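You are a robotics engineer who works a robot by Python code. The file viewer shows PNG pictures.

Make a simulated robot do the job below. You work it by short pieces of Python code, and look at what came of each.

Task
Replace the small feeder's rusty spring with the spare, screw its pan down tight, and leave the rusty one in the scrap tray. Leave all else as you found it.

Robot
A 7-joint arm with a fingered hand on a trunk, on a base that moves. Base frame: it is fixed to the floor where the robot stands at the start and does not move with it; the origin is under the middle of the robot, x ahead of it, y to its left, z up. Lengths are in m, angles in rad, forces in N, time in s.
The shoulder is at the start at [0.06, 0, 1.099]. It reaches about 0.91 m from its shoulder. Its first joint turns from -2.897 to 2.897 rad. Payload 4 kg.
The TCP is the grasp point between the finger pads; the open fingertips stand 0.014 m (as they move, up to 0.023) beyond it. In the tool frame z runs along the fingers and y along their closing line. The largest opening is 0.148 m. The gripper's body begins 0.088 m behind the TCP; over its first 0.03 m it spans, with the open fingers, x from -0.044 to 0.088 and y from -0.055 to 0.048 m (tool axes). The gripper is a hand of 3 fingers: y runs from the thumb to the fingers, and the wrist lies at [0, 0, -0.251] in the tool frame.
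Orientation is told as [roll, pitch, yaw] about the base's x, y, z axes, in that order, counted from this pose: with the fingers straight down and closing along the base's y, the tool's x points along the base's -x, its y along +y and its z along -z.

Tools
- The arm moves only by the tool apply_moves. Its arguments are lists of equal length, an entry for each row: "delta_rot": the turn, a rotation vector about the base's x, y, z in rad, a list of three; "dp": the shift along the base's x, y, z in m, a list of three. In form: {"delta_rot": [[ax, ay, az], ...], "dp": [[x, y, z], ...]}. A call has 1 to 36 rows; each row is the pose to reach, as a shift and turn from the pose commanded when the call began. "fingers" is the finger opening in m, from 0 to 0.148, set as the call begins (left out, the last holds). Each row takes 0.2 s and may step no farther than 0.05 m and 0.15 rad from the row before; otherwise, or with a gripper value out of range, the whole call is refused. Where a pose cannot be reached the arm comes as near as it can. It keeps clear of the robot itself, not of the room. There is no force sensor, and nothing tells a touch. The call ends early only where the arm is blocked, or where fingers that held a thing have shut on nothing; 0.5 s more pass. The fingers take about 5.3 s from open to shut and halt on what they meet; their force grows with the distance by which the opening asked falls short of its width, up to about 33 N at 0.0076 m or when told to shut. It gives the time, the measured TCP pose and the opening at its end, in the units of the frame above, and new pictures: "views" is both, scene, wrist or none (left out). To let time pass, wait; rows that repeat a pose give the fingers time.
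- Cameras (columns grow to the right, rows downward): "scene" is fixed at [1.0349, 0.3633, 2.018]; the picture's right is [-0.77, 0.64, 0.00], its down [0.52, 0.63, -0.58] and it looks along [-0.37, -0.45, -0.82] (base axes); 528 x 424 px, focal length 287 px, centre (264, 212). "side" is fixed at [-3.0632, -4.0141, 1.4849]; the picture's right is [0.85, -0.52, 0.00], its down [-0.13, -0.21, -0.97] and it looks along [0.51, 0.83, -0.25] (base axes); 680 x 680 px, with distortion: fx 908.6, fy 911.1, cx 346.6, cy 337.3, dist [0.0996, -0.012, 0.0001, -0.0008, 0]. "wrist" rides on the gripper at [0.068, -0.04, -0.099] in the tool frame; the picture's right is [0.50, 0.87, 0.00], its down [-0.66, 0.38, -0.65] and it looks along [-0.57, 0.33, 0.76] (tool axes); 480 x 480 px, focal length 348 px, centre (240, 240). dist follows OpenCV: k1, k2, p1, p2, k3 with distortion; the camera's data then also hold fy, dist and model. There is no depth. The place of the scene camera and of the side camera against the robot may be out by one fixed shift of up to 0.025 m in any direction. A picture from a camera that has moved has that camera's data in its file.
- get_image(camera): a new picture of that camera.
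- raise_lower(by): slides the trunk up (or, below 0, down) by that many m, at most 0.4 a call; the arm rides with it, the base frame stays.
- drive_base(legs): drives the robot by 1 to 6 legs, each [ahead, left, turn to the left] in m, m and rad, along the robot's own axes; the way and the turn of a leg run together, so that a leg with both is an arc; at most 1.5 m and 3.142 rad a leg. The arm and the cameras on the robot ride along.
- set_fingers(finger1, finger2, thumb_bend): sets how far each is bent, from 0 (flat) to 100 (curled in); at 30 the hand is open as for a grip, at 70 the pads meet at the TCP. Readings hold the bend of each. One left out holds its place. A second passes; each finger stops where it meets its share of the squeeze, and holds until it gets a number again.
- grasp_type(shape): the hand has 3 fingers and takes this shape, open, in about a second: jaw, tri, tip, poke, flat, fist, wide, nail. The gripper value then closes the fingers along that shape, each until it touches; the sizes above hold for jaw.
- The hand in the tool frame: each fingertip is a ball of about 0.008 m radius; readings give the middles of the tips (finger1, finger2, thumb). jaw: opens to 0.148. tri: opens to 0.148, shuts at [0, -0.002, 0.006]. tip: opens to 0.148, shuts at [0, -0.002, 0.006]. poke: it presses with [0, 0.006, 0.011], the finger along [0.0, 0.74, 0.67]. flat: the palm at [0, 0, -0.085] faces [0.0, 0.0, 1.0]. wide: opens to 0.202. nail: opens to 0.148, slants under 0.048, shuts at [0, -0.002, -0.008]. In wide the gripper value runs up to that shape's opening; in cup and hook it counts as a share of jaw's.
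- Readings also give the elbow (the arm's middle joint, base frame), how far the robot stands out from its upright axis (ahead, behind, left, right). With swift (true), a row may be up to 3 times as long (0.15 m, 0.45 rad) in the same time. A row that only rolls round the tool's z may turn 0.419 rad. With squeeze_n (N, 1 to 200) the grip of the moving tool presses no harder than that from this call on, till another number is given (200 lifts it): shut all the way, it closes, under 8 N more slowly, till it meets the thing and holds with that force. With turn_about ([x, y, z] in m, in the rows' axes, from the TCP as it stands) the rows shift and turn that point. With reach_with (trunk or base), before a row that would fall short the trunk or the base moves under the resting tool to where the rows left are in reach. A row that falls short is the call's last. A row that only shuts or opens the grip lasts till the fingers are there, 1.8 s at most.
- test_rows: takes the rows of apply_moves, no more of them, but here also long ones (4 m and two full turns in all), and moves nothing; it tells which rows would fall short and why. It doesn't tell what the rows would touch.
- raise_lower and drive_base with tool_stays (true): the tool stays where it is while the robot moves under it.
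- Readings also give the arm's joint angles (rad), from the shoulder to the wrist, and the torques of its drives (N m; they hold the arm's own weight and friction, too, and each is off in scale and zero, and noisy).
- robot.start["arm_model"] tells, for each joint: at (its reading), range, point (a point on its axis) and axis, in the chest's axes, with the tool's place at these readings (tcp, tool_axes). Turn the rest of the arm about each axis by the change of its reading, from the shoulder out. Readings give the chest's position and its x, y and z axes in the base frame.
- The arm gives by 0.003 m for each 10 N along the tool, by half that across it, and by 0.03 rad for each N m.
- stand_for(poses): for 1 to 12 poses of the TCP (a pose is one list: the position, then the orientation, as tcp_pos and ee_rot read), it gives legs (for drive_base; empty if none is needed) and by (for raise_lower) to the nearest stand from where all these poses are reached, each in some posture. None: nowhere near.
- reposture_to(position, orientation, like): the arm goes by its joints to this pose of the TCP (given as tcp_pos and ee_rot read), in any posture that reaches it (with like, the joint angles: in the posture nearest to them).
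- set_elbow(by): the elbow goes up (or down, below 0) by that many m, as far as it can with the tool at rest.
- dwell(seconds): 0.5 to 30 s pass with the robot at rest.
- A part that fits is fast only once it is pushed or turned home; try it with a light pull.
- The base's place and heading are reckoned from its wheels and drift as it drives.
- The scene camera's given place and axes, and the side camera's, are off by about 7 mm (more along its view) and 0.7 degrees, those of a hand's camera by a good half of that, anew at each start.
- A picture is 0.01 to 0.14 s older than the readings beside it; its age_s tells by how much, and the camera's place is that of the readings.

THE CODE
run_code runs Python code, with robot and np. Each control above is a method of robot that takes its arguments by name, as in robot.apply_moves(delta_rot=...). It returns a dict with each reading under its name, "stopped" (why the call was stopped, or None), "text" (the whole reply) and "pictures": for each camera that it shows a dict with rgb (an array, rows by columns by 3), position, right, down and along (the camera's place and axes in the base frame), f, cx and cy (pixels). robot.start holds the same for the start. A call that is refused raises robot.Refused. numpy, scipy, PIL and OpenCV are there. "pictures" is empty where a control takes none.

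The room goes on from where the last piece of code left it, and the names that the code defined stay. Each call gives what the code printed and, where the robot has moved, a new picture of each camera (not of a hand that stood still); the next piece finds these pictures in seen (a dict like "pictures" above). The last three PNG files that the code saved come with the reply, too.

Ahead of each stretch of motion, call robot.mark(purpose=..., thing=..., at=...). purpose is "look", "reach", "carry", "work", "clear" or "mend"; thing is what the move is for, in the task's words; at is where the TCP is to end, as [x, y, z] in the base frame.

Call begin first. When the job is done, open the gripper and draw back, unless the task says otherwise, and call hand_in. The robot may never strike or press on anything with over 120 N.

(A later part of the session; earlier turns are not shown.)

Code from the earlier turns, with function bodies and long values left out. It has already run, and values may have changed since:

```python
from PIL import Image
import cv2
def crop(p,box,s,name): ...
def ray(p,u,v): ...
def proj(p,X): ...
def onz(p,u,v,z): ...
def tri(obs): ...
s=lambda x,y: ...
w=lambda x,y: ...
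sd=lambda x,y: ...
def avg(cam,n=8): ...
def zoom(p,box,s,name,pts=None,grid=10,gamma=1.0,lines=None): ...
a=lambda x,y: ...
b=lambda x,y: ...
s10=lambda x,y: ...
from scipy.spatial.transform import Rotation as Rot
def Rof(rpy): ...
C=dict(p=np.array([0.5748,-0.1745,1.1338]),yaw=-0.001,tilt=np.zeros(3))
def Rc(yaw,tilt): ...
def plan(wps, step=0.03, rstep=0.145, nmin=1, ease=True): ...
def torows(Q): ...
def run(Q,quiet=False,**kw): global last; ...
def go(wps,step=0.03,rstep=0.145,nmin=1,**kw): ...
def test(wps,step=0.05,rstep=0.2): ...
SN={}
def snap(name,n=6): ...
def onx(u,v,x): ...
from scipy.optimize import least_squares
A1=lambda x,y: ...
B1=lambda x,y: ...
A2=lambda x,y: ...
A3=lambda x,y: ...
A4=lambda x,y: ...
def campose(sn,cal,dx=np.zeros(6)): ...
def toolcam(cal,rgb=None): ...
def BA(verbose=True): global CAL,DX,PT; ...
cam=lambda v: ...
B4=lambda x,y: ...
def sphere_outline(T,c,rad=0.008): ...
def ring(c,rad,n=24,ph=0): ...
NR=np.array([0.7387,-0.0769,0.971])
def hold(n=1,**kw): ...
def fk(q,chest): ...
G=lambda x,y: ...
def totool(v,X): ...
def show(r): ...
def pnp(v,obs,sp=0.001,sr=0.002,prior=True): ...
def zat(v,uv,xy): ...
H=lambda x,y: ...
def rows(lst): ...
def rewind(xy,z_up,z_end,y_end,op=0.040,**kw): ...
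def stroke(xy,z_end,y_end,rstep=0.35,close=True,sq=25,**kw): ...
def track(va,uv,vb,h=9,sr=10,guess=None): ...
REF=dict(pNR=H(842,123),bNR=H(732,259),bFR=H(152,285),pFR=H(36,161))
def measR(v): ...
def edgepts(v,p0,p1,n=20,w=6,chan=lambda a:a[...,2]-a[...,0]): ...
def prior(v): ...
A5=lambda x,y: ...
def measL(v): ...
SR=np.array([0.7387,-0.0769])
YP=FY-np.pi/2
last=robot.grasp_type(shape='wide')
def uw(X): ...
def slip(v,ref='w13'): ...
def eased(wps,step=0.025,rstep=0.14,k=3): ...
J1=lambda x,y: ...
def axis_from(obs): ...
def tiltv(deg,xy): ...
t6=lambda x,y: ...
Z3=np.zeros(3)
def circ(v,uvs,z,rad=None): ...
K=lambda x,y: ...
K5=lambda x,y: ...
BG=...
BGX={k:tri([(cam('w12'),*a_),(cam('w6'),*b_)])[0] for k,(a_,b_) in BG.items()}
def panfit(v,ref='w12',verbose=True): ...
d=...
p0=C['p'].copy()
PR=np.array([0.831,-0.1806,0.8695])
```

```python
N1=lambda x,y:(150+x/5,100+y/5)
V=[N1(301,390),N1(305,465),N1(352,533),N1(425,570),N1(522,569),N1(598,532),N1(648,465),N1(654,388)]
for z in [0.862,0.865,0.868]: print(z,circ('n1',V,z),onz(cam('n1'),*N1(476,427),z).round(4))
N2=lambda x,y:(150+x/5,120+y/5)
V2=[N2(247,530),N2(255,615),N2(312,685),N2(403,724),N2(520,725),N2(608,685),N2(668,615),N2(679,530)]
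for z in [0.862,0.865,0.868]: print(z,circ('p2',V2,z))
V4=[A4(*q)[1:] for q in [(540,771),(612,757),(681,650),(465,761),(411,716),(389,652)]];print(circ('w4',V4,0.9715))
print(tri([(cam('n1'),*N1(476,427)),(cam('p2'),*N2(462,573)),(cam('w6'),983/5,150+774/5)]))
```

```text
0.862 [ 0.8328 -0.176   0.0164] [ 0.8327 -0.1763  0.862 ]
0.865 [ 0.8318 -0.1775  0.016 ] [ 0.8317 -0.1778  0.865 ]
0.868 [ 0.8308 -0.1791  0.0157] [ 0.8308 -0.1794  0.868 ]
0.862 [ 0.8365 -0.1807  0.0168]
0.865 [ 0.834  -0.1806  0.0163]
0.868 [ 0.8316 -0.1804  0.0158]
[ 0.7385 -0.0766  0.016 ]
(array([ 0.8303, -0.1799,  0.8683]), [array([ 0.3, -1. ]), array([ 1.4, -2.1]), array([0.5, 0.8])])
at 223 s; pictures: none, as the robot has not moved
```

```python
PR=np.array([0.830,-0.1785,0.869])
r=go([(PR+[0,0,0.015],),(PR,)],step=0.009)
snap('n2',3);DX['n2']=prior('n2')
r=hold(1,fingers=0.0,squeeze_n=25)
snap('n3',3);DX['n3']=prior('n3')
robot.mark(purpose="carry",thing="small feeder's right thumb nut",at=[0.7387,-0.0769,0.978])
if 0.023<r['opening']<0.033:
    r=go([(PR+[0,0,0.03],),([0.815,-0.165,0.985],0.7),([0.765,-0.105,1.018],0.9),([0.7387,-0.0769,1.005],0.965)],step=0.028)
    snap('n4');DX['n4']=prior('n4');zoom(cam('n4'),(150,90,330,290),5,'b.png',gamma=0.6)
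zoom(cam('n2'),(150,120,330,290),5,'a.png',gamma=0.6)
```

```text
t 224.6 stop None | cmd [ 0.83   -0.1785  0.869 ] 0.441 err mm [ 1.  -1.7 -0.1] fk [ 0.9 -1.1  1.5] rerr [-0.002  0.001  0.002] open 0.0417
   q [0.532, 0.75, 0.133, 1.6, -0.129, 0.801, -2.358] tau [0.24, -17.85, -0.02, -4.66, -0.11, -0.19, 0.04] chest z 1.0987
   tips r [0.0281 0.0282 0.0294] z [0.0064 0.006  0.0058] [6.109, -1.222]
t 226.0 stop None | cmd [ 0.83   -0.1785  0.869 ] 0.441 err mm [ 1.1 -1.7  0.2] fk [ 1.4 -1.3  1.5] rerr [-0.002 -0.     0.002] open 0.0267
   q [0.532, 0.75, 0.133, 1.6, -0.129, 0.799, -2.358] tau [0.34, -17.54, 0.03, -4.89, -0.1, -0.08, 0.01] chest z 1.0987
   tips r [0.0212 0.0213 0.0188] z [0.005  0.005  0.0053] [6.109, -1.222]
t 228.3 stop None | cmd [ 0.7387 -0.0769  1.005 ] 0.965 err mm [ 1.  -0.9 -0.1] fk [ 0.7 -0.6  1.9] rerr [-0.    -0.003 -0.002] open 0.0268
   q [0.604, 0.223, 0.34, 1.995, -0.091, 0.935, -2.752] tau [0.73, -10.45, -0.14, -5.44, 0.0, -0.08, -0.02] chest z 1.0987
   tips r [0.0212 0.0213 0.0188] z [0.005  0.005  0.0053] [5.934, -0.349]
at 228 s; pictures: scene, wrist, side, b.png, a.png
```

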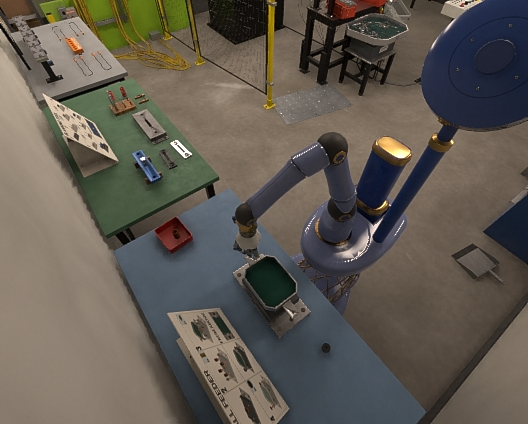

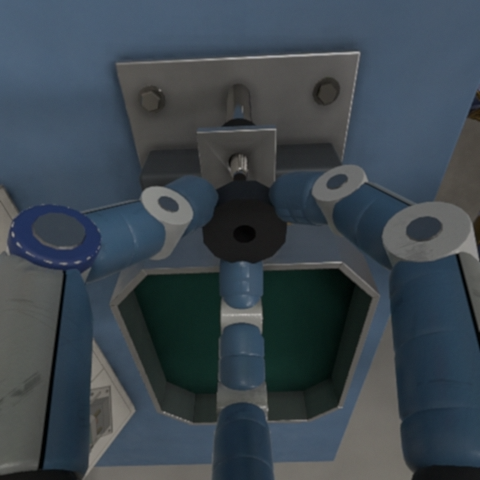

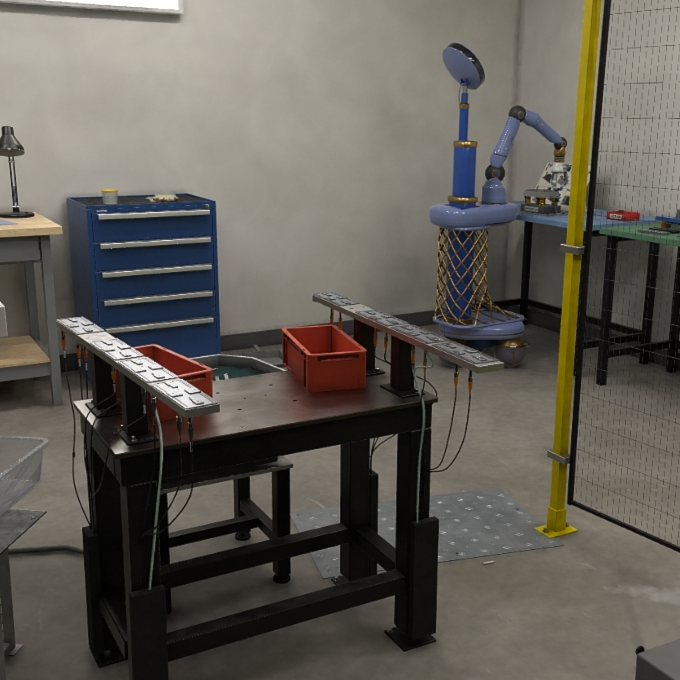

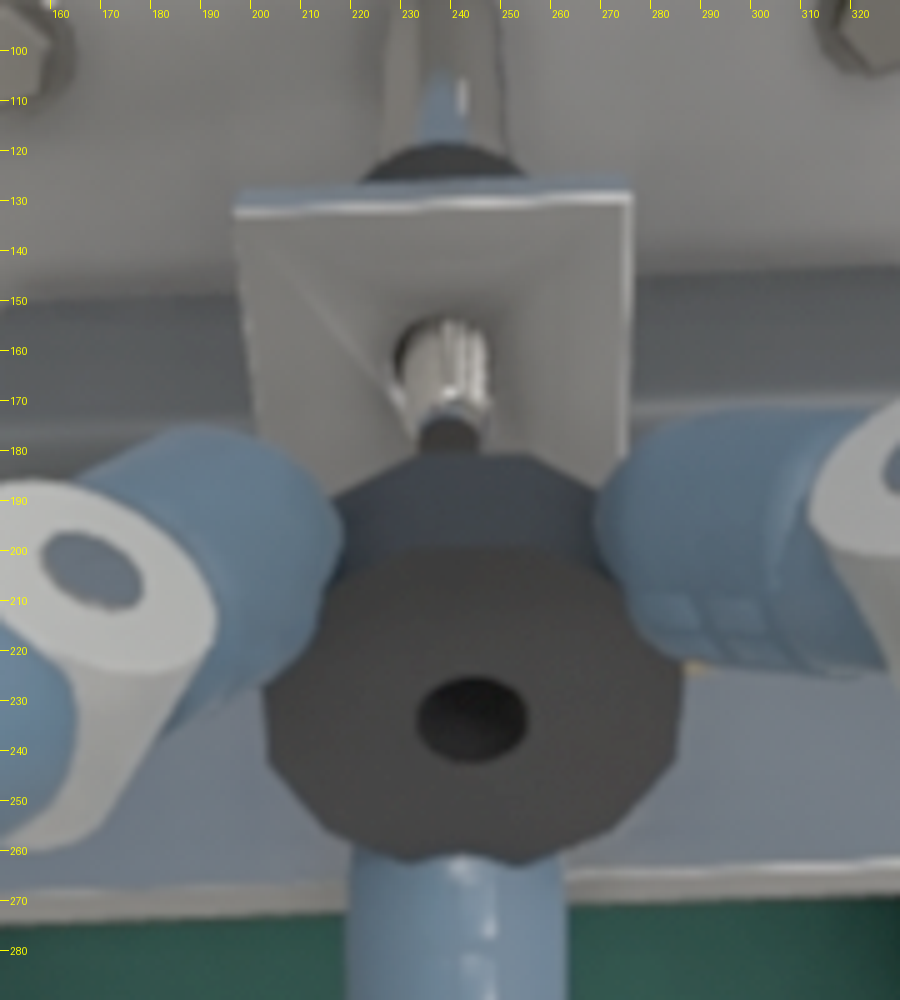

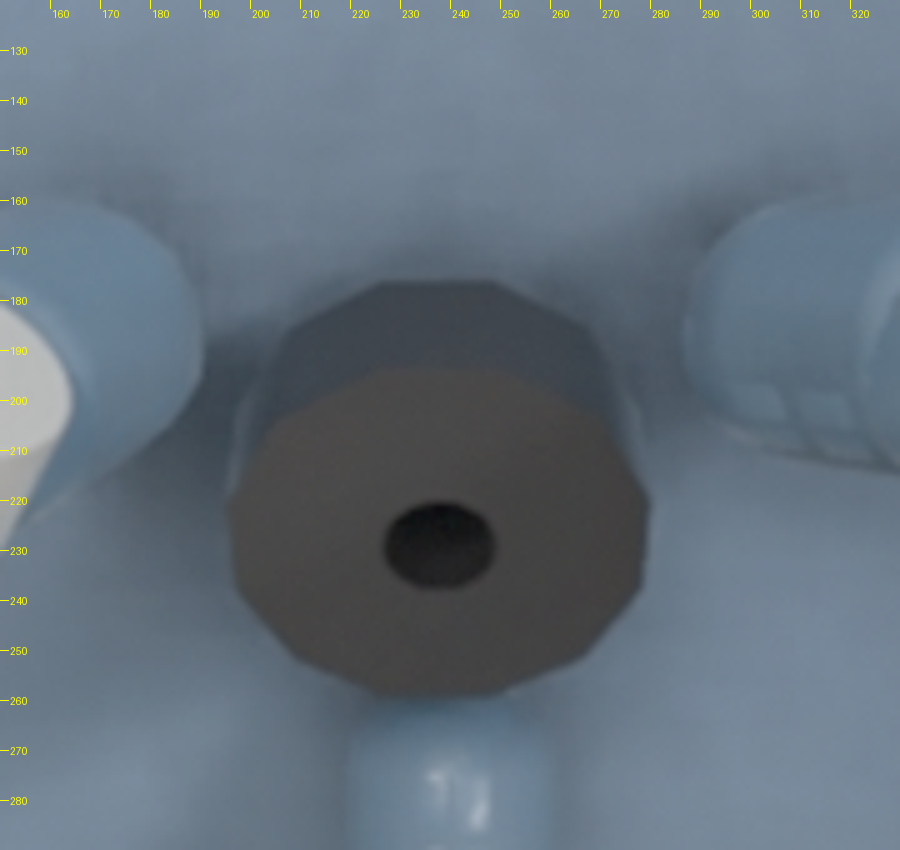

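```python
TC=toolcam(CAL)
def nut_in_tool(verts,hole):
    best=None
    for z in np.arange(-0.006,0.01,0.0002):
        X=np.array([onz(TC,*uv,z)[:2] for uv in verts]);c=onz(TC,*hole,z)
        s_=least_squares(lambda c:np.linalg.norm(X-c[:2],axis=1)-c[2],np.r_[c[:2],0.016],x_scale=1e-3).x
        if best is None or abs(s_[2]-0.016)<best[0]:best=(abs(s_[2]-0.016),s_,c)
    return best[1].round(4),best[2].round(4)
N4=lambda x,y:(150+x/5,90+y/5)
print(nut_in_tool([N4(*q) for q in [(261,686),(268,762),(325,830),(412,865),(520,866),(612,831),(677,762),(686,680)]],N4(472,720)))
print('l1',nut_in_tool([N4(*q) for q in [(249,680),(256,755),(315,826),(408,861),(515,861),(606,825),(667,755),(675,675)]],N4(462,713)))
print('n2',nut_in_tool([N2(*q) for q in [(227,502),(235,588),(293,658),(380,697),(495,697),(583,658),(642,588),(651,502)]],N2(440,545)))
print('g4',nut_in_tool([G(*q) for q in [(375,512),(384,594),(440,662),(527,700),(636,701),(725,663),(786,594),(795,512)]],G(584,554)),totool('g4',[0.7387,-0.0769,0.9737]))
pnp('n4',{k:track('g5',uv,'n4',8,6,guess=proj(cam('n4'),PT[k])) for k,uv in REF.items()})
print('stud',totool('n4',[0.7387,-0.0769,0.9675]),totool('n4',onz(cam('n4'),*N4(448,440),0.9675)))
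```

```text
(array([-0.0012,  0.0027,  0.016 ]), array([-0.0014,  0.0027,  0.0014]))
l1 (array([-0.0011,  0.0017,  0.016 ]), array([-0.0012,  0.0017,  0.0014]))
n2 (array([-0.0015, -0.0001,  0.016 ]), array([-0.0013, -0.0001,  0.0026]))
g4 (array([-0.0028,  0.0003,  0.016 ]), array([-0.003 ,  0.0003,  0.0036])) [-0.00218699  0.00044328  0.00299577]
n4 prior [ 0.8 -0.7  0.9 -0.2 -3.2 -1.8] fit [ 0.7 -0.2  1.2  0.  -3.7  0.3] [ 0.  -0.  -0.  -0.3  0.3  0.1 -0.3  0.3]
stud [0.00032321 0.00078422 0.03871457] [-0.00032267  0.00044904  0.03871698]
at 228 s; pictures: none, as the robot has not moved
```

```python
r=go([([0.7397,-0.0782,0.995],),([0.7397,-0.0782,0.980],)],step=0.004)
snap('n5');measR('n5')
```

```text
t 230.1 stop None | cmd [ 0.7397 -0.0782  0.98  ] 0.965 err mm [ 0.5 -0.7  0.2] fk [ 0.2 -0.2  1.9] rerr [ 0.003 -0.001 -0.003] open 0.0268
   q [0.597, 0.269, 0.333, 2.023, -0.11, 0.867, -2.737] tau [0.3, -10.04, 0.61, -4.31, 0.24, 0.17, -0.03] chest z 1.0987
   tips r [0.0212 0.0213 0.0188] z [0.005  0.005  0.0053] [6.283, -0.349]
n5 prior [ 0.4 -0.4  1.1  3.1 -0.7 -2.7] fit [ 0.4 -0.1  1.   3.2 -1.3 -1.2] [ 0.1  0.1 -0.2 -0.4  0.1  0.1 -0.1  0.2]
hole px [244.5 233.9] nut top [ 0.7386 -0.0769  0.9811]
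at 230 s; pictures: scene, wrist, side
```

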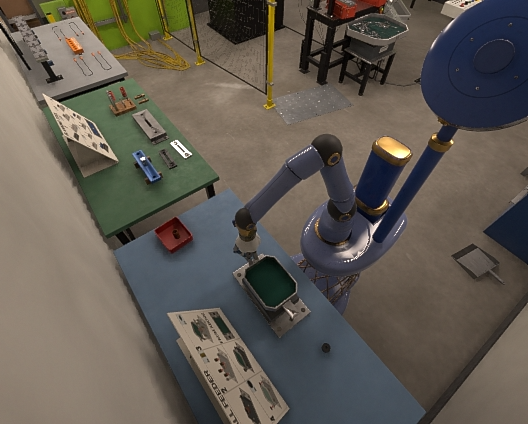

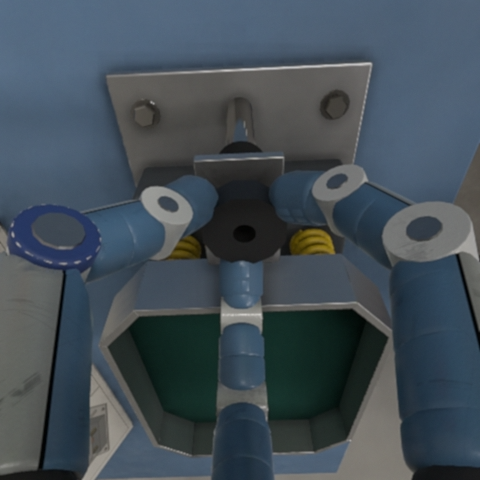

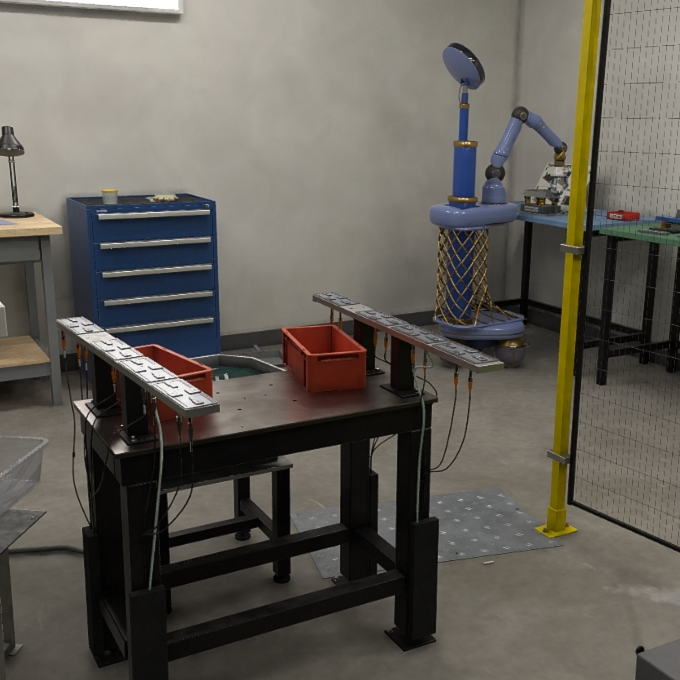

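```python
def first_screw(S_,z1,z2,y_end,rstep=0.25):
    y0=C['yaw'];e=C['p'][:2]-S_;z0=C['p'][2]
    ys=list(y0-0.14*np.arange(1,5));zs=list(z0+(z1-z0)*np.arange(1,5)/4)
    n=int(np.ceil((ys[-1]-y_end)/rstep));ys+=list(np.linspace(ys[-1],y_end,n+1)[1:]);zs+=list(np.linspace(z1,z2,n+1)[1:])
    L=[(np.r_[S_+Rot.from_rotvec([0,0,y-y0]).apply(np.r_[e,0])[:2],z],y) for y,z in zip(ys,zs)]
    return run(rows(L))
robot.mark(purpose="work",thing="small feeder's right thumb nut",at=[0.7387,-0.0769,0.975])
try: r=first_screw(SR,0.9745,0.974,-4.795)
except robot.Refused as e:
    print(e);r=first_screw(SR,0.9745,0.974,-4.795,0.148)
def measR2(v):
    DX[v]=prior(v)
    R4=dict(pNR=G(1195,80),bFR=(141,66),pFR=(121,2))
    pnp(v,{k:track('g4',R4[k],v,8,8) for k in ['pNR','bFR']});uv=track('g4',G(584,554),v,14,16);X=zat(v,uv,NR);print('hole px',np.round(uv,1),'nut top',X,'ear',zat(v,track('g4',G(467,161),v,6,8),PT['eF']));return X
snap('n6');measR2('n6')
r=go([(C['p']+[0,0,0.0055],)],nmin=2)
snap('n7');measR2('n7')
```

```text
t 235.5 stop None | cmd [ 0.7402 -0.0775  0.974 ] -4.795 err mm [ 1.  -1.3  2.7] fk [ 0.6 -0.   3.2] rerr [-0.003 -0.004  0.001] open 0.0271
   q [-0.293, 0.328, -0.689, 2.032, 0.271, 0.866, 2.677] tau [-0.64, -8.59, -1.62, -3.61, 0.19, 0.15, 0.09] chest z 1.0995
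   tips r [0.0212 0.0213 0.0188] z [0.005  0.005  0.0053] [1.047, -6.109]
n6 prior [ 0.8 -0.7  3.  -2.8 -4.4  0.8] fit [ 1.  -0.4  3.1 -2.6 -6.6  7.6] [ 0.4 -1.2 -0.4  1. ]
hole px [243.9 234.6] nut top [ 0.7391 -0.0767  0.9766] ear [ 0.7569 -0.0933  0.9558]
t 236.1 stop None | cmd [ 0.7402 -0.0775  0.9795] -4.795 err mm [-0.  -2.3 -3.5] fk [ 0.6 -0.3 -1.3] rerr [-0.003 -0.002  0.004] open 0.0269
   q [-0.293, 0.326, -0.689, 2.03, 0.267, 0.871, 2.677] tau [-0.39, -12.93, -2.55, -6.93, 0.02, 0.07, 0.09] chest z 1.0993
   tips r [0.0212 0.0213 0.0188] z [0.005  0.005  0.0053] [1.047, -6.109]
n7 prior [ 0.3 -1.3 -2.4 -2.9 -2.3  3.8] fit [ 1.2 -0.7 -1.8 -2.7 -3.2  5.5] [ 0.1 -0.2 -0.2  0.3]
hole px [244.  233.5] nut top [ 0.739  -0.0767  0.9762] ear [ 0.7573 -0.0932  0.9551]
at 236 s; pictures: scene, wrist, side
```

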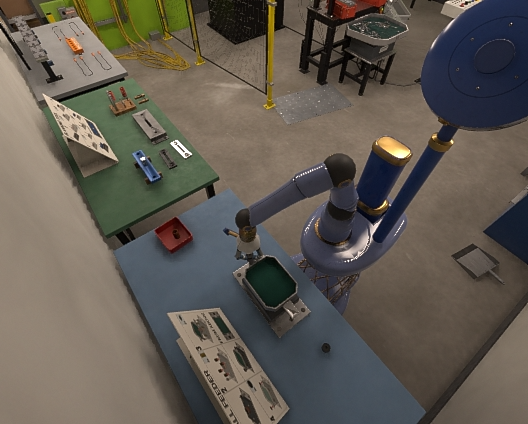

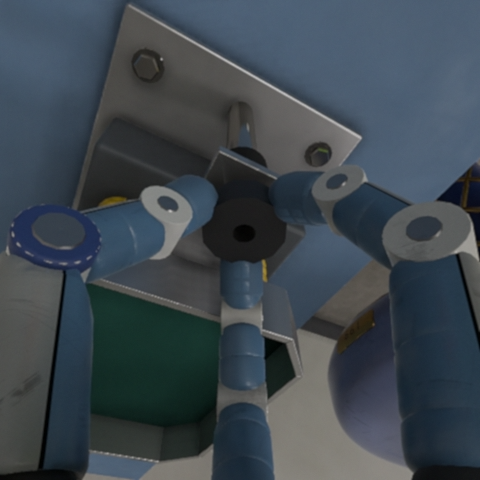

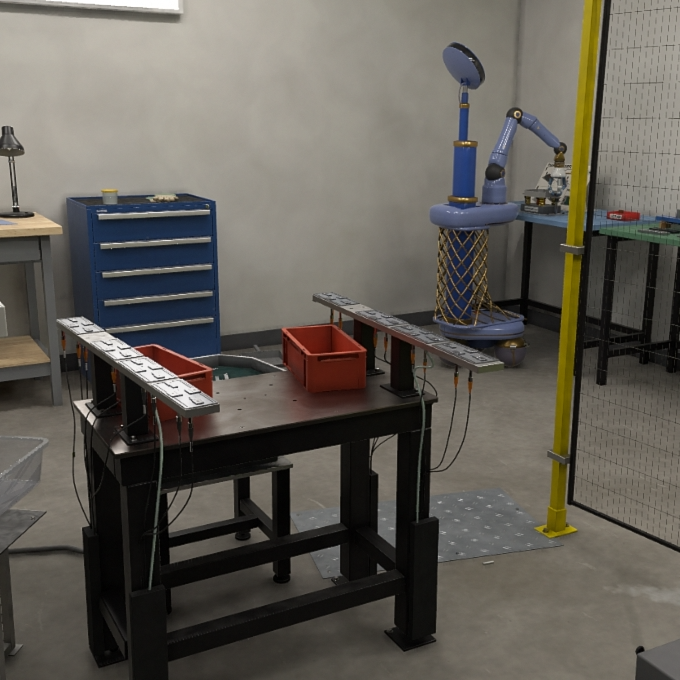

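```python
def measR3(v):
    DX[v]=prior(v)
    pnp(v,{k:track('g5',uv,v) for k,uv in REF.items()})
    uv=track('g5',G(604,515),v,14,16);X=zat(v,uv,NR);print('hole px',np.round(uv,1),'nut top',X,'ear',zat(v,track('g5',G(364,204),v,6,8),PT['eF'])[2],zat(v,track('g5',G(822,184),v,6,8),PT['eN'])[2]);return X
YE=0.965-2*np.pi
for i,(zg,ze) in enumerate([(0.979,0.978),(0.9785,0.9775),(0.978,0.977)]):
    robot.mark(purpose="work",thing="small feeder's right thumb nut",at=[0.7387,-0.0769,ze])
    r=rewind(NR,0.986,zg,0.441,op=0.038)
    if r['stopped'] or abs(r['tcp_pos'][2]-zg)>0.0045:break
    r=stroke(NR,ze,YE,rstep=0.38)
    snap(f'm{i}');X=measR3(f'm{i}')
    if r['stopped'] or abs(r['joint torques'][6])>0.3 or X[2]<0.9732:break
zoom(cam(f'm{i}'),(120,120,360,320),5,'b.png',gamma=0.55)
```

```text
t 240.4 stop None | cmd [ 0.7387 -0.0769  0.979 ] 0.441 err mm [ 0.7 -1.8 -0.8] fk [ 0.6 -0.3  0.6] rerr [0.001 0.005 0.001] open 0.0384
   q [0.436, 0.265, 0.154, 2.026, -0.054, 0.859, -2.265] tau [0.51, -11.41, -0.48, -4.66, 0.02, -0.09, 0.05] chest z 1.0996
   tips r [0.0267 0.0266 0.0267] z [0.0063 0.006  0.0062] [6.283, -0.873]
t 241.5 stop None | cmd [ 0.7387 -0.0769  0.979 ] 0.441 err mm [ 1.4 -1.7 -0.3] fk [ 0.2 -0.9 -0. ] rerr [ 0.     0.005 -0.002] open 0.0271
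   q [0.436, 0.265, 0.152, 2.028, -0.054, 0.857, -2.264] tau [-0.14, -11.44, -0.31, -5.38, -0.04, -0.09, 0.04] chest z 1.0995
   tips r [0.0203 0.0197 0.0202] z [0.0044 0.005  0.0054] [6.283, -0.873]
t 245.3 stop None | cmd [ 0.7387 -0.0769  0.978 ] -5.318 err mm [ 0.4 -0.7  0.4] fk [ 1.9 -0.9  0.2] rerr [ 0.015 -0.002  0.003] open 0.0274
   q [-0.546, 0.438, -1.033, 2.026, 0.485, 0.944, 3.0] tau [-0.76, -10.94, -3.1, -6.06, 0.38, -0.18, 0.35] chest z 1.0974
   tips r [0.0216 0.0189 0.0202] z [0.0055 0.0044 0.0054] [0.524, -6.283]
m0 prior [ 1.2 -0.8  0.3 14.7 -2.3  3.4] fit [ 0.2 -0.3  0.3 15.1 -2.7  4.8] [-0.5  0.6  0.9 -0.8 -0.3 -0.1  0.   0.4]
hole px [241.4 226.9] nut top [ 0.7384 -0.0769  0.9755] ear 0.9559 0.9556
at 245 s; pictures: scene, wrist, side, b.png
```

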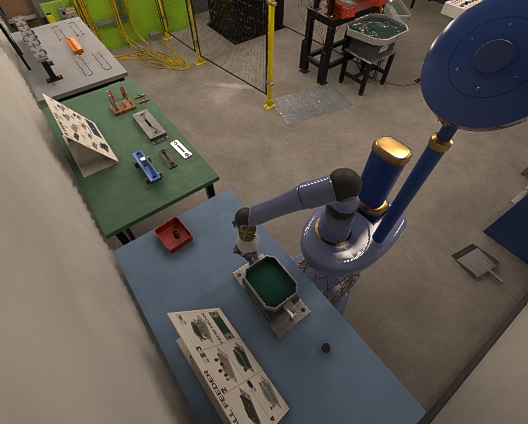

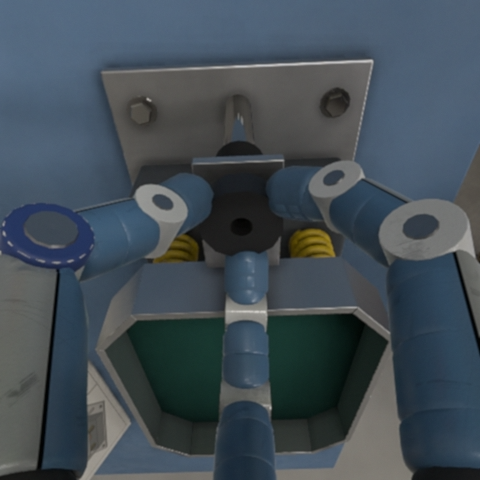

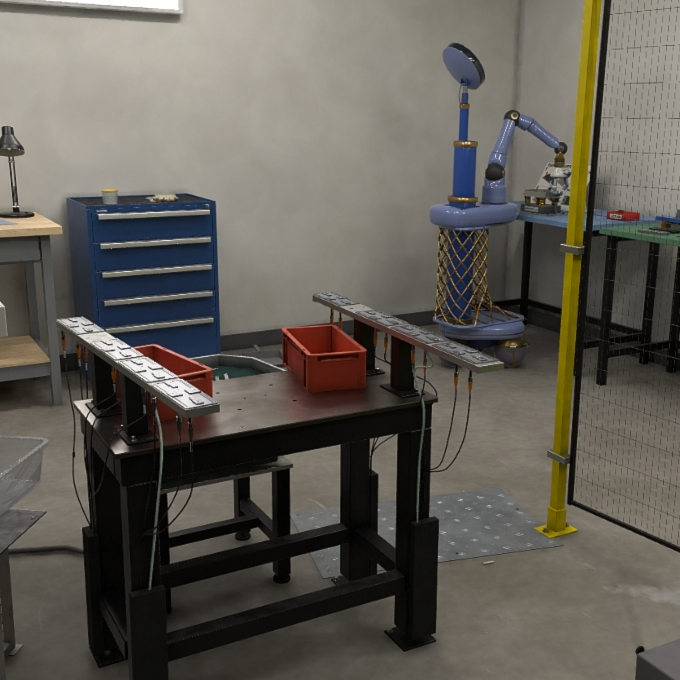

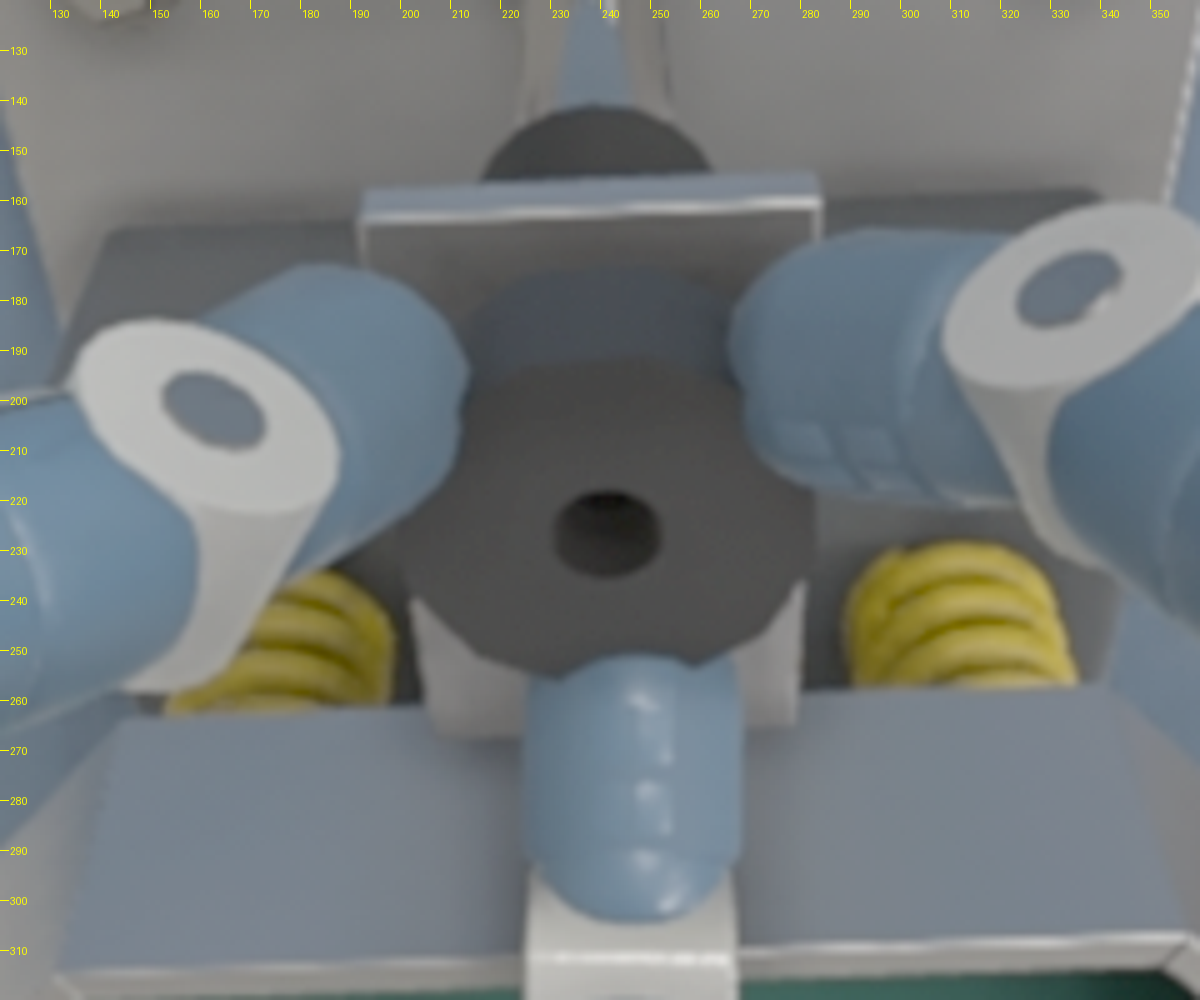

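```python
for i,(zg,ze) in enumerate([(0.9795,0.979),(0.979,0.978),(0.978,0.977)]):
    robot.mark(purpose="work",thing="small feeder's right thumb nut",at=[0.7387,-0.0769,ze])
    r=rewind(NR,0.987,zg,0.441+(0.07 if i==0 else 0),op=0.038)
    if r['stopped'] or abs(r['tcp_pos'][2]-zg)>0.0045:break
    r=stroke(NR,ze,-4.795,rstep=0.36)
    snap(f'm{i+1}');X=measR2(f'm{i+1}')
    if r['stopped'] or abs(r['joint torques'][6])>0.3 or X[2]<0.9732:break
zoom(cam(f'm{i+1}'),(120,120,360,320),5,'b.png',gamma=0.55)
```

```text
t 250.8 stop None | cmd [ 0.7387 -0.0769  0.9795] 0.511 err mm [-0.8  0.1 -0.5] fk [-1.6  0.2  0.3] rerr [-0.     0.006 -0.002] open 0.0374
   q [0.248, 0.258, -0.059, 2.028, 0.017, 0.862, -2.396] tau [0.29, -11.22, -0.62, -4.62, -0.01, -0.13, 0.04] chest z 1.0985
   tips r [0.0261 0.0264 0.0272] z [0.006  0.006  0.0063] [6.283, -0.698]
t 251.8 stop None | cmd [ 0.7387 -0.0769  0.9795] 0.511 err mm [-0.3 -0.6 -0.2] fk [-1.   0.1 -0.6] rerr [-0.001  0.005 -0.003] open 0.0274
   q [0.248, 0.26, -0.059, 2.028, 0.017, 0.859, -2.395] tau [0.43, -10.89, -0.93, -4.69, -0.22, -0.16, 0.05] chest z 1.0984
   tips r [0.021  0.0194 0.0206] z [0.0058 0.0056 0.0043] [6.283, -0.698]
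t 255.2 stop None | cmd [ 0.7387 -0.0769  0.979 ] -4.795 err mm [-0.6  0.2 -1.9] fk [ 0.3  0.1 -1.2] rerr [ 0.003 -0.    -0.001] open 0.0281
   q [-0.607, 0.475, -1.11, 2.033, 0.529, 0.956, 2.445] tau [-1.42, -11.55, -3.25, -6.79, 0.89, -0.1, 0.0] chest z 1.0978
   tips r [0.0205 0.0194 0.02  ] z [0.0051 0.0056 0.005 ] [1.047, -5.934]
m1 prior [-0.1  0.1 -1.5  3.  -0.1 -1.3] fit [ 0.2 -0.3 -0.2  2.8 -3.8 11.2] [ 1.  -2.1 -0.8  1.8]
hole px [239.8 224.6] nut top [ 0.7388 -0.0768  0.9744] ear [ 0.7567 -0.0935  0.9557]
t 260.2 stop None | cmd [ 0.7387 -0.0769  0.979 ] 0.441 err mm [1.1 0.3 0.8] fk [ 0.4  0.1 -0.5] rerr [ 0.004  0.003 -0.001] open 0.0377
   q [0.182, 0.262, -0.138, 2.028, 0.051, 0.859, -2.36] tau [0.41, -11.26, -0.59, -4.78, 0.06, -0.03, -0.02] chest z 1.0981
   tips r [0.0259 0.0279 0.0261] z [0.0061 0.0056 0.0069] [6.283, -0.698]
t 261.6 stop None | cmd [ 0.7387 -0.0769  0.979 ] 0.441 err mm [ 0.4 -1.2 -0.9] fk [ 0.9  0.1 -1.3] rerr [ 0.004  0.003 -0.003] open 0.0263
   q [0.182, 0.264, -0.138, 2.028, 0.051, 0.857, -2.358] tau [0.41, -11.96, -0.93, -5.8, -0.11, -0.18, 0.02] chest z 1.098
   tips r [0.0212 0.0201 0.0214] z [0.006  0.0061 0.0051] [6.283, -0.698]
t 264.9 stop None | cmd [ 0.7387 -0.0769  0.978 ] -4.795 err mm [-0.1  0.4 -1.4] fk [ 0.8  0.8 -1. ] rerr [-0.004  0.002  0.002] open 0.0263
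   q [-0.641, 0.508, -1.157, 2.033, 0.565, 0.97, 2.414] tau [-0.88, -11.2, -4.46, -7.16, 0.4, -0.26, 0.06] chest z 1.0978
   tips r [0.0212 0.0192 0.0198] z [0.006  0.0047 0.0051] [1.047, -5.934]
m2 prior [ 0.4  0.6 -1.2 -3.5  2.4  1.6] fit [ 0.6  0.3 -0.2 -3.8 -0.6 12. ] [ 0.8 -1.7 -0.7  1.5]
hole px [239.7 223.9] nut top [ 0.7394 -0.0766  0.9735] ear [ 0.7573 -0.0932  0.9557]
t 270.0 stop None | cmd [ 0.7387 -0.0769  0.978 ] 0.441 err mm [ 1.3 -1.   1.2] fk [ 1.7 -0.7  0.6] rerr [ 0.001 -0.     0.002] open 0.0395
   q [0.18, 0.262, -0.14, 2.026, 0.049, 0.857, -2.361] tau [0.46, -10.36, -0.75, -4.14, -0.01, -0.12, -0.01] chest z 1.0976
   tips r [0.0268 0.0273 0.0265] z [0.0067 0.0046 0.006 ] [6.283, -0.698]
t 271.5 stop None | cmd [ 0.7387 -0.0769  0.978 ] 0.441 err mm [-0.5 -1.6 -1.5] fk [ 1.3  0.2 -0.8] rerr [0.001 0.002 0.003] open 0.0282
   q [0.178, 0.264, -0.14, 2.028, 0.049, 0.855, -2.36] tau [0.23, -11.34, -0.74, -5.66, -0.02, -0.16, 0.06] chest z 1.0975
   tips r [0.0212 0.0194 0.0202] z [0.0055 0.0052 0.0057] [6.283, -0.698]
t 275.2 stop None | cmd [ 0.7387 -0.0769  0.977 ] -4.795 err mm [-0.9 -0.1  0.2] fk [ 1.2 -0.1  1.2] rerr [-0.003 -0.     0.003] open 0.027
   q [-0.667, 0.55, -1.208, 2.033, 0.621, 0.991, 2.363] tau [0.21, -10.87, -4.82, -5.2, 0.4, -0.23, 0.33] chest z 1.1003
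   tips r [0.021  0.0207 0.0187] z [0.005  0.0039 0.0047] [1.047, -5.934]
m3 prior [ 0.1 -0.1  0.7 -2.7 -0.2  3.4] fit [ 1.2 -0.5  0.7 -2.9 -1.8  7.1] [ 0.2 -0.6 -0.3  0.5]
hole px [242.  225.1] nut top [ 0.7388 -0.0768  0.973 ] ear [ 0.7567 -0.0934  0.956 ]
at 275 s; pictures: scene, wrist, side, b.png
```

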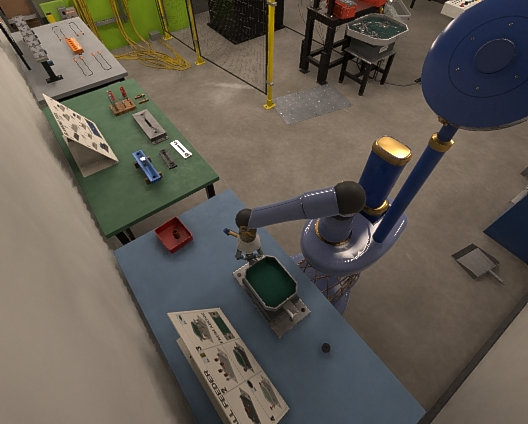

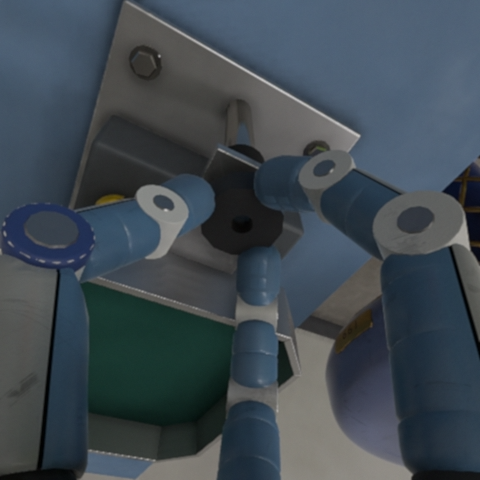

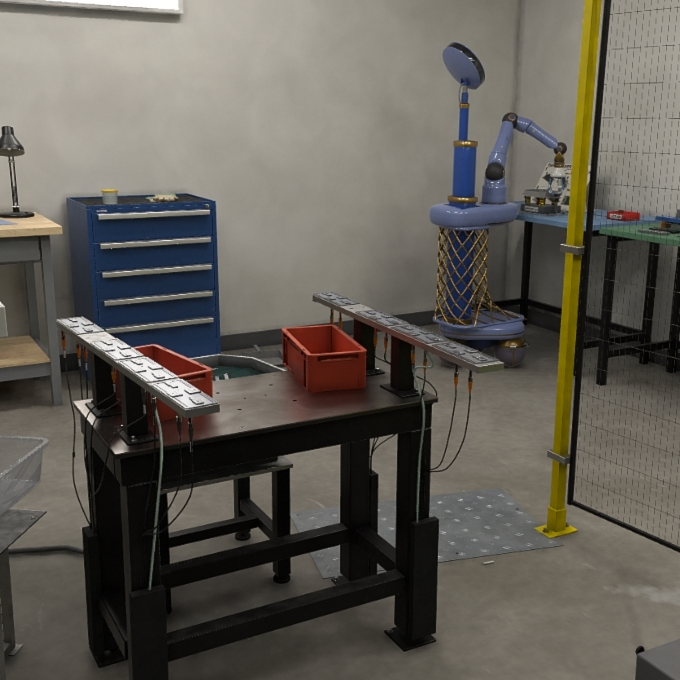

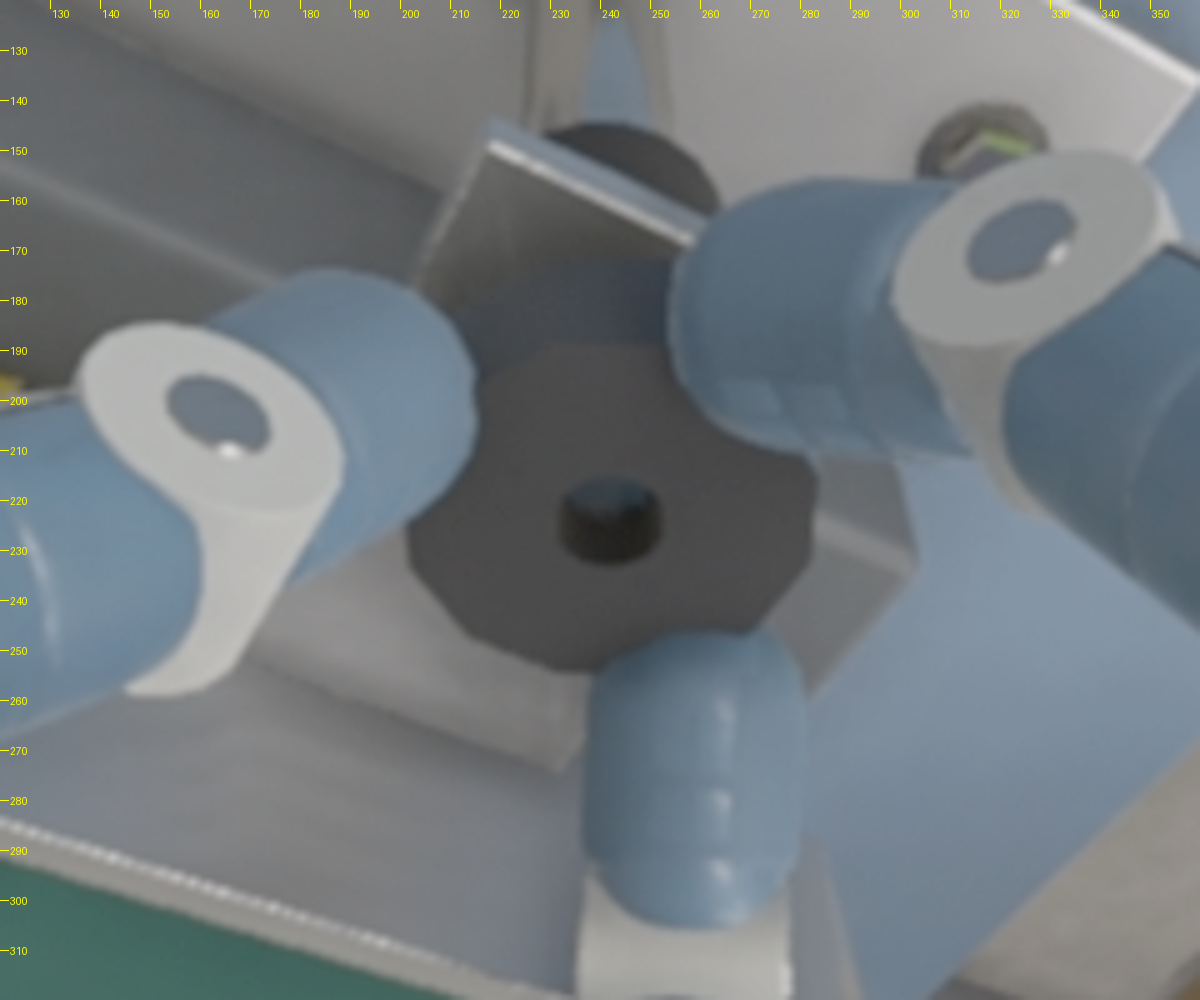

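```python
def holes(vs,name):
    ims=[]
    for v,uv in vs:
        a_=cv2.getRectSubPix(SN[v]['rgb'].astype(np.float32),(32,32),(uv[0]-.5,uv[1]-.5));a_=np.clip(a_/np.percentile(a_,90)*0.75,0,1)
        ims.append(cv2.resize((a_*255).astype(np.uint8),None,fx=11,fy=11,interpolation=cv2.INTER_CUBIC))
    Image.fromarray(np.hstack(ims)).save(name)
snap('m3b',16)
holes([('g1',G(594,526)),('m3b',G(610,522)),('m2',(239.7,223.9)),('g2',G(597,528))],'a.png')
pnp('g1',dict(pNR=H(843,248),bNR=H(714,341),bFR=H(140,196),pFR=H(50,33)));print(zat('g1',G(594,526),NR),zat('g1',G(413,176),PT['eF']))
print(zat('m3',G(610,522),NR),zat('m3',G(487,146),PT['eF']))
print(last['fingertips'])
```

```text
g1 prior [-0.3 -1.3  5.2 20.3 -0.4  3. ] fit [-0.3 -1.2  5.8 20.2 -1.9  5.7] [-0.1 -0.3  0.1 -0.2  0.6  0.9 -0.5 -0.4]
[ 0.7386 -0.0769  0.972 ] [ 0.756  -0.0937  0.9549]
[ 0.7388 -0.0768  0.9725] [ 0.7567 -0.0934  0.9561]
[[0.0209, 0.0025, 0.005], [-0.0132, 0.0159, 0.0039], [0.0004, -0.0187, 0.0047]]
at 275 s; pictures: a.png
```

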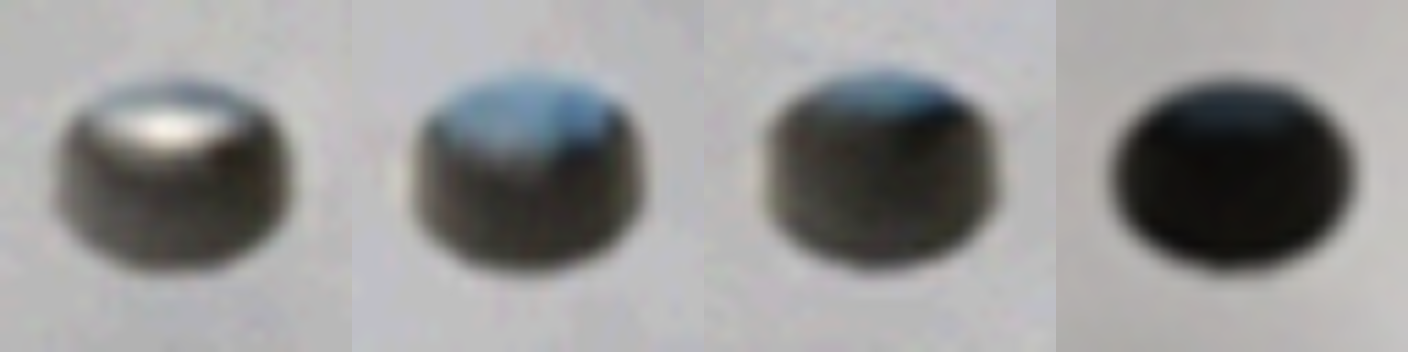

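```python
from scipy.ndimage import map_coordinates
def nut_angle(v,c3):
    # phase of the 12-gon's outline (vertex angle mod 30), from the far half of the top face
    cv_=cam(v);I=cv2.GaussianBlur(SN[v]['rgb'].astype(np.float32).sum(2),(0,0),0.7);a0=np.arctan2(*(c3[:2]-cv_['position'][:2])[::-1])
    th=a0+np.radians(np.r_[np.arange(-85,-38,1.),np.arange(38,85,1.)]);rr=np.arange(0.0135,0.0185,0.00005);out=[]
    for t in th:
        uv=proj(cv_,c3+np.c_[rr*np.cos(t),rr*np.sin(t),0*rr]);g=np.gradient(map_coordinates(I,[uv[:,1]-.5,uv[:,0]-.5],order=3));out.append(rr[np.abs(g).argmax()])
    out=np.array(out);best=None
    for ph in np.arange(0,30,0.25):
        m=np.cos(np.pi/12)/np.cos((th-np.radians(ph))%(np.pi/6)-np.pi/12);A=np.c_[m,np.cos(th),np.sin(th)];w_=np.ones(len(th))
        for it in range(4):
            x=np.linalg.lstsq(A*w_[:,None],out*w_,rcond=None)[0];e=A@x-out;w_=1/np.sqrt(1+(e/0.0001)**2)
        c=np.log1p((e/0.0001)**2).mean()
        if best is None or c<best[1]:best=(ph,c)
    return best
robot.mark(purpose="work",thing="small feeder's right thumb nut",at=[0.7387,-0.0769,0.974])
r=rewind(NR,0.980,0.9735,-4.271,op=0.038)
def top_center(v,z=0.972):
    DX[v]=prior(v);I=cv2.GaussianBlur(SN[v]['rgb'].astype(np.float32).sum(2),(0,0),1);uv=track('m3b',G(610,522),v,13,12);return onz(cam(v),*uv,z)
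snap('t0',10);c3=top_center('t0');a0_=nut_angle('t0',c3);print(c3,a0_)
zoom(cam('t0'),(160,150,320,290),6,'a.png',gamma=0.55,pts=ring(c3,0.016,12,np.radians(a0_[0])))
r=stroke(NR,0.974,-4.95,rstep=0.12,sq=33)
snap('t1',10);c3=top_center('t1');print(c3,nut_angle('t1',c3),last['fingertips'])
zoom(cam('t1'),(160,150,320,290),6,'b.png',gamma=0.55,pts=ring(c3,0.016,12,np.radians(a0_[0])))
```

```text
t 277.9 stop None | cmd [ 0.7387 -0.0769  0.9735] -4.271 err mm [ 0.5 -0.5  0.5] fk [0.1 0.2 1.3] rerr [-0.003  0.004  0.001] open 0.0367
   q [-0.586, 0.475, -1.077, 2.037, 0.518, 0.937, 1.932] tau [0.07, -9.5, -3.83, -4.23, -0.06, -0.15, 0.06] chest z 1.1003
   tips r [0.028  0.0271 0.0268] z [0.006  0.0053 0.0054] [1.571, -5.411]
[ 0.73815521 -0.07692927  0.972     ] (np.float64(11.75), np.float64(0.15030990525760518))
t 279.2 stop None | cmd [ 0.7387 -0.0769  0.9735] -4.271 err mm [ 1.1 -1.1 -1.3] fk [1.1 0.  0.7] rerr [-0.002  0.001 -0.001] open 0.027
   q [-0.583, 0.476, -1.075, 2.037, 0.522, 0.934, 1.93] tau [1.15, -9.95, -4.69, -3.84, -0.6, -0.08, 0.03] chest z 1.1003
   tips r [0.0211 0.0202 0.0189] z [0.0047 0.0052 0.0042] [1.571, -5.411]
t 281.6 stop None | cmd [ 0.7387 -0.0769  0.974 ] -4.95 err mm [ 1.  -0.9 -2.2] fk [ 1.  -1.1  0.4] rerr [ 0.003 -0.003  0.019] open 0.0263
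   q [-0.674, 0.579, -1.234, 2.039, 0.665, 1.002, 2.461] tau [0.03, -11.42, -5.22, -5.21, 0.35, 0.61, 0.49] chest z 1.0998
   tips r [0.0209 0.0217 0.0189] z [0.0037 0.0041 0.0042] [0.873, -6.109]
[ 0.73836497 -0.0768338   0.972     ] (np.float64(4.0), np.float64(0.15040666738500486)) [[0.0206, 0.0033, 0.0037], [-0.0132, 0.0172, 0.0041], [0.0, -0.0189, 0.0042]]
at 282 s; pictures: scene, wrist, side, a.png, b.png
```

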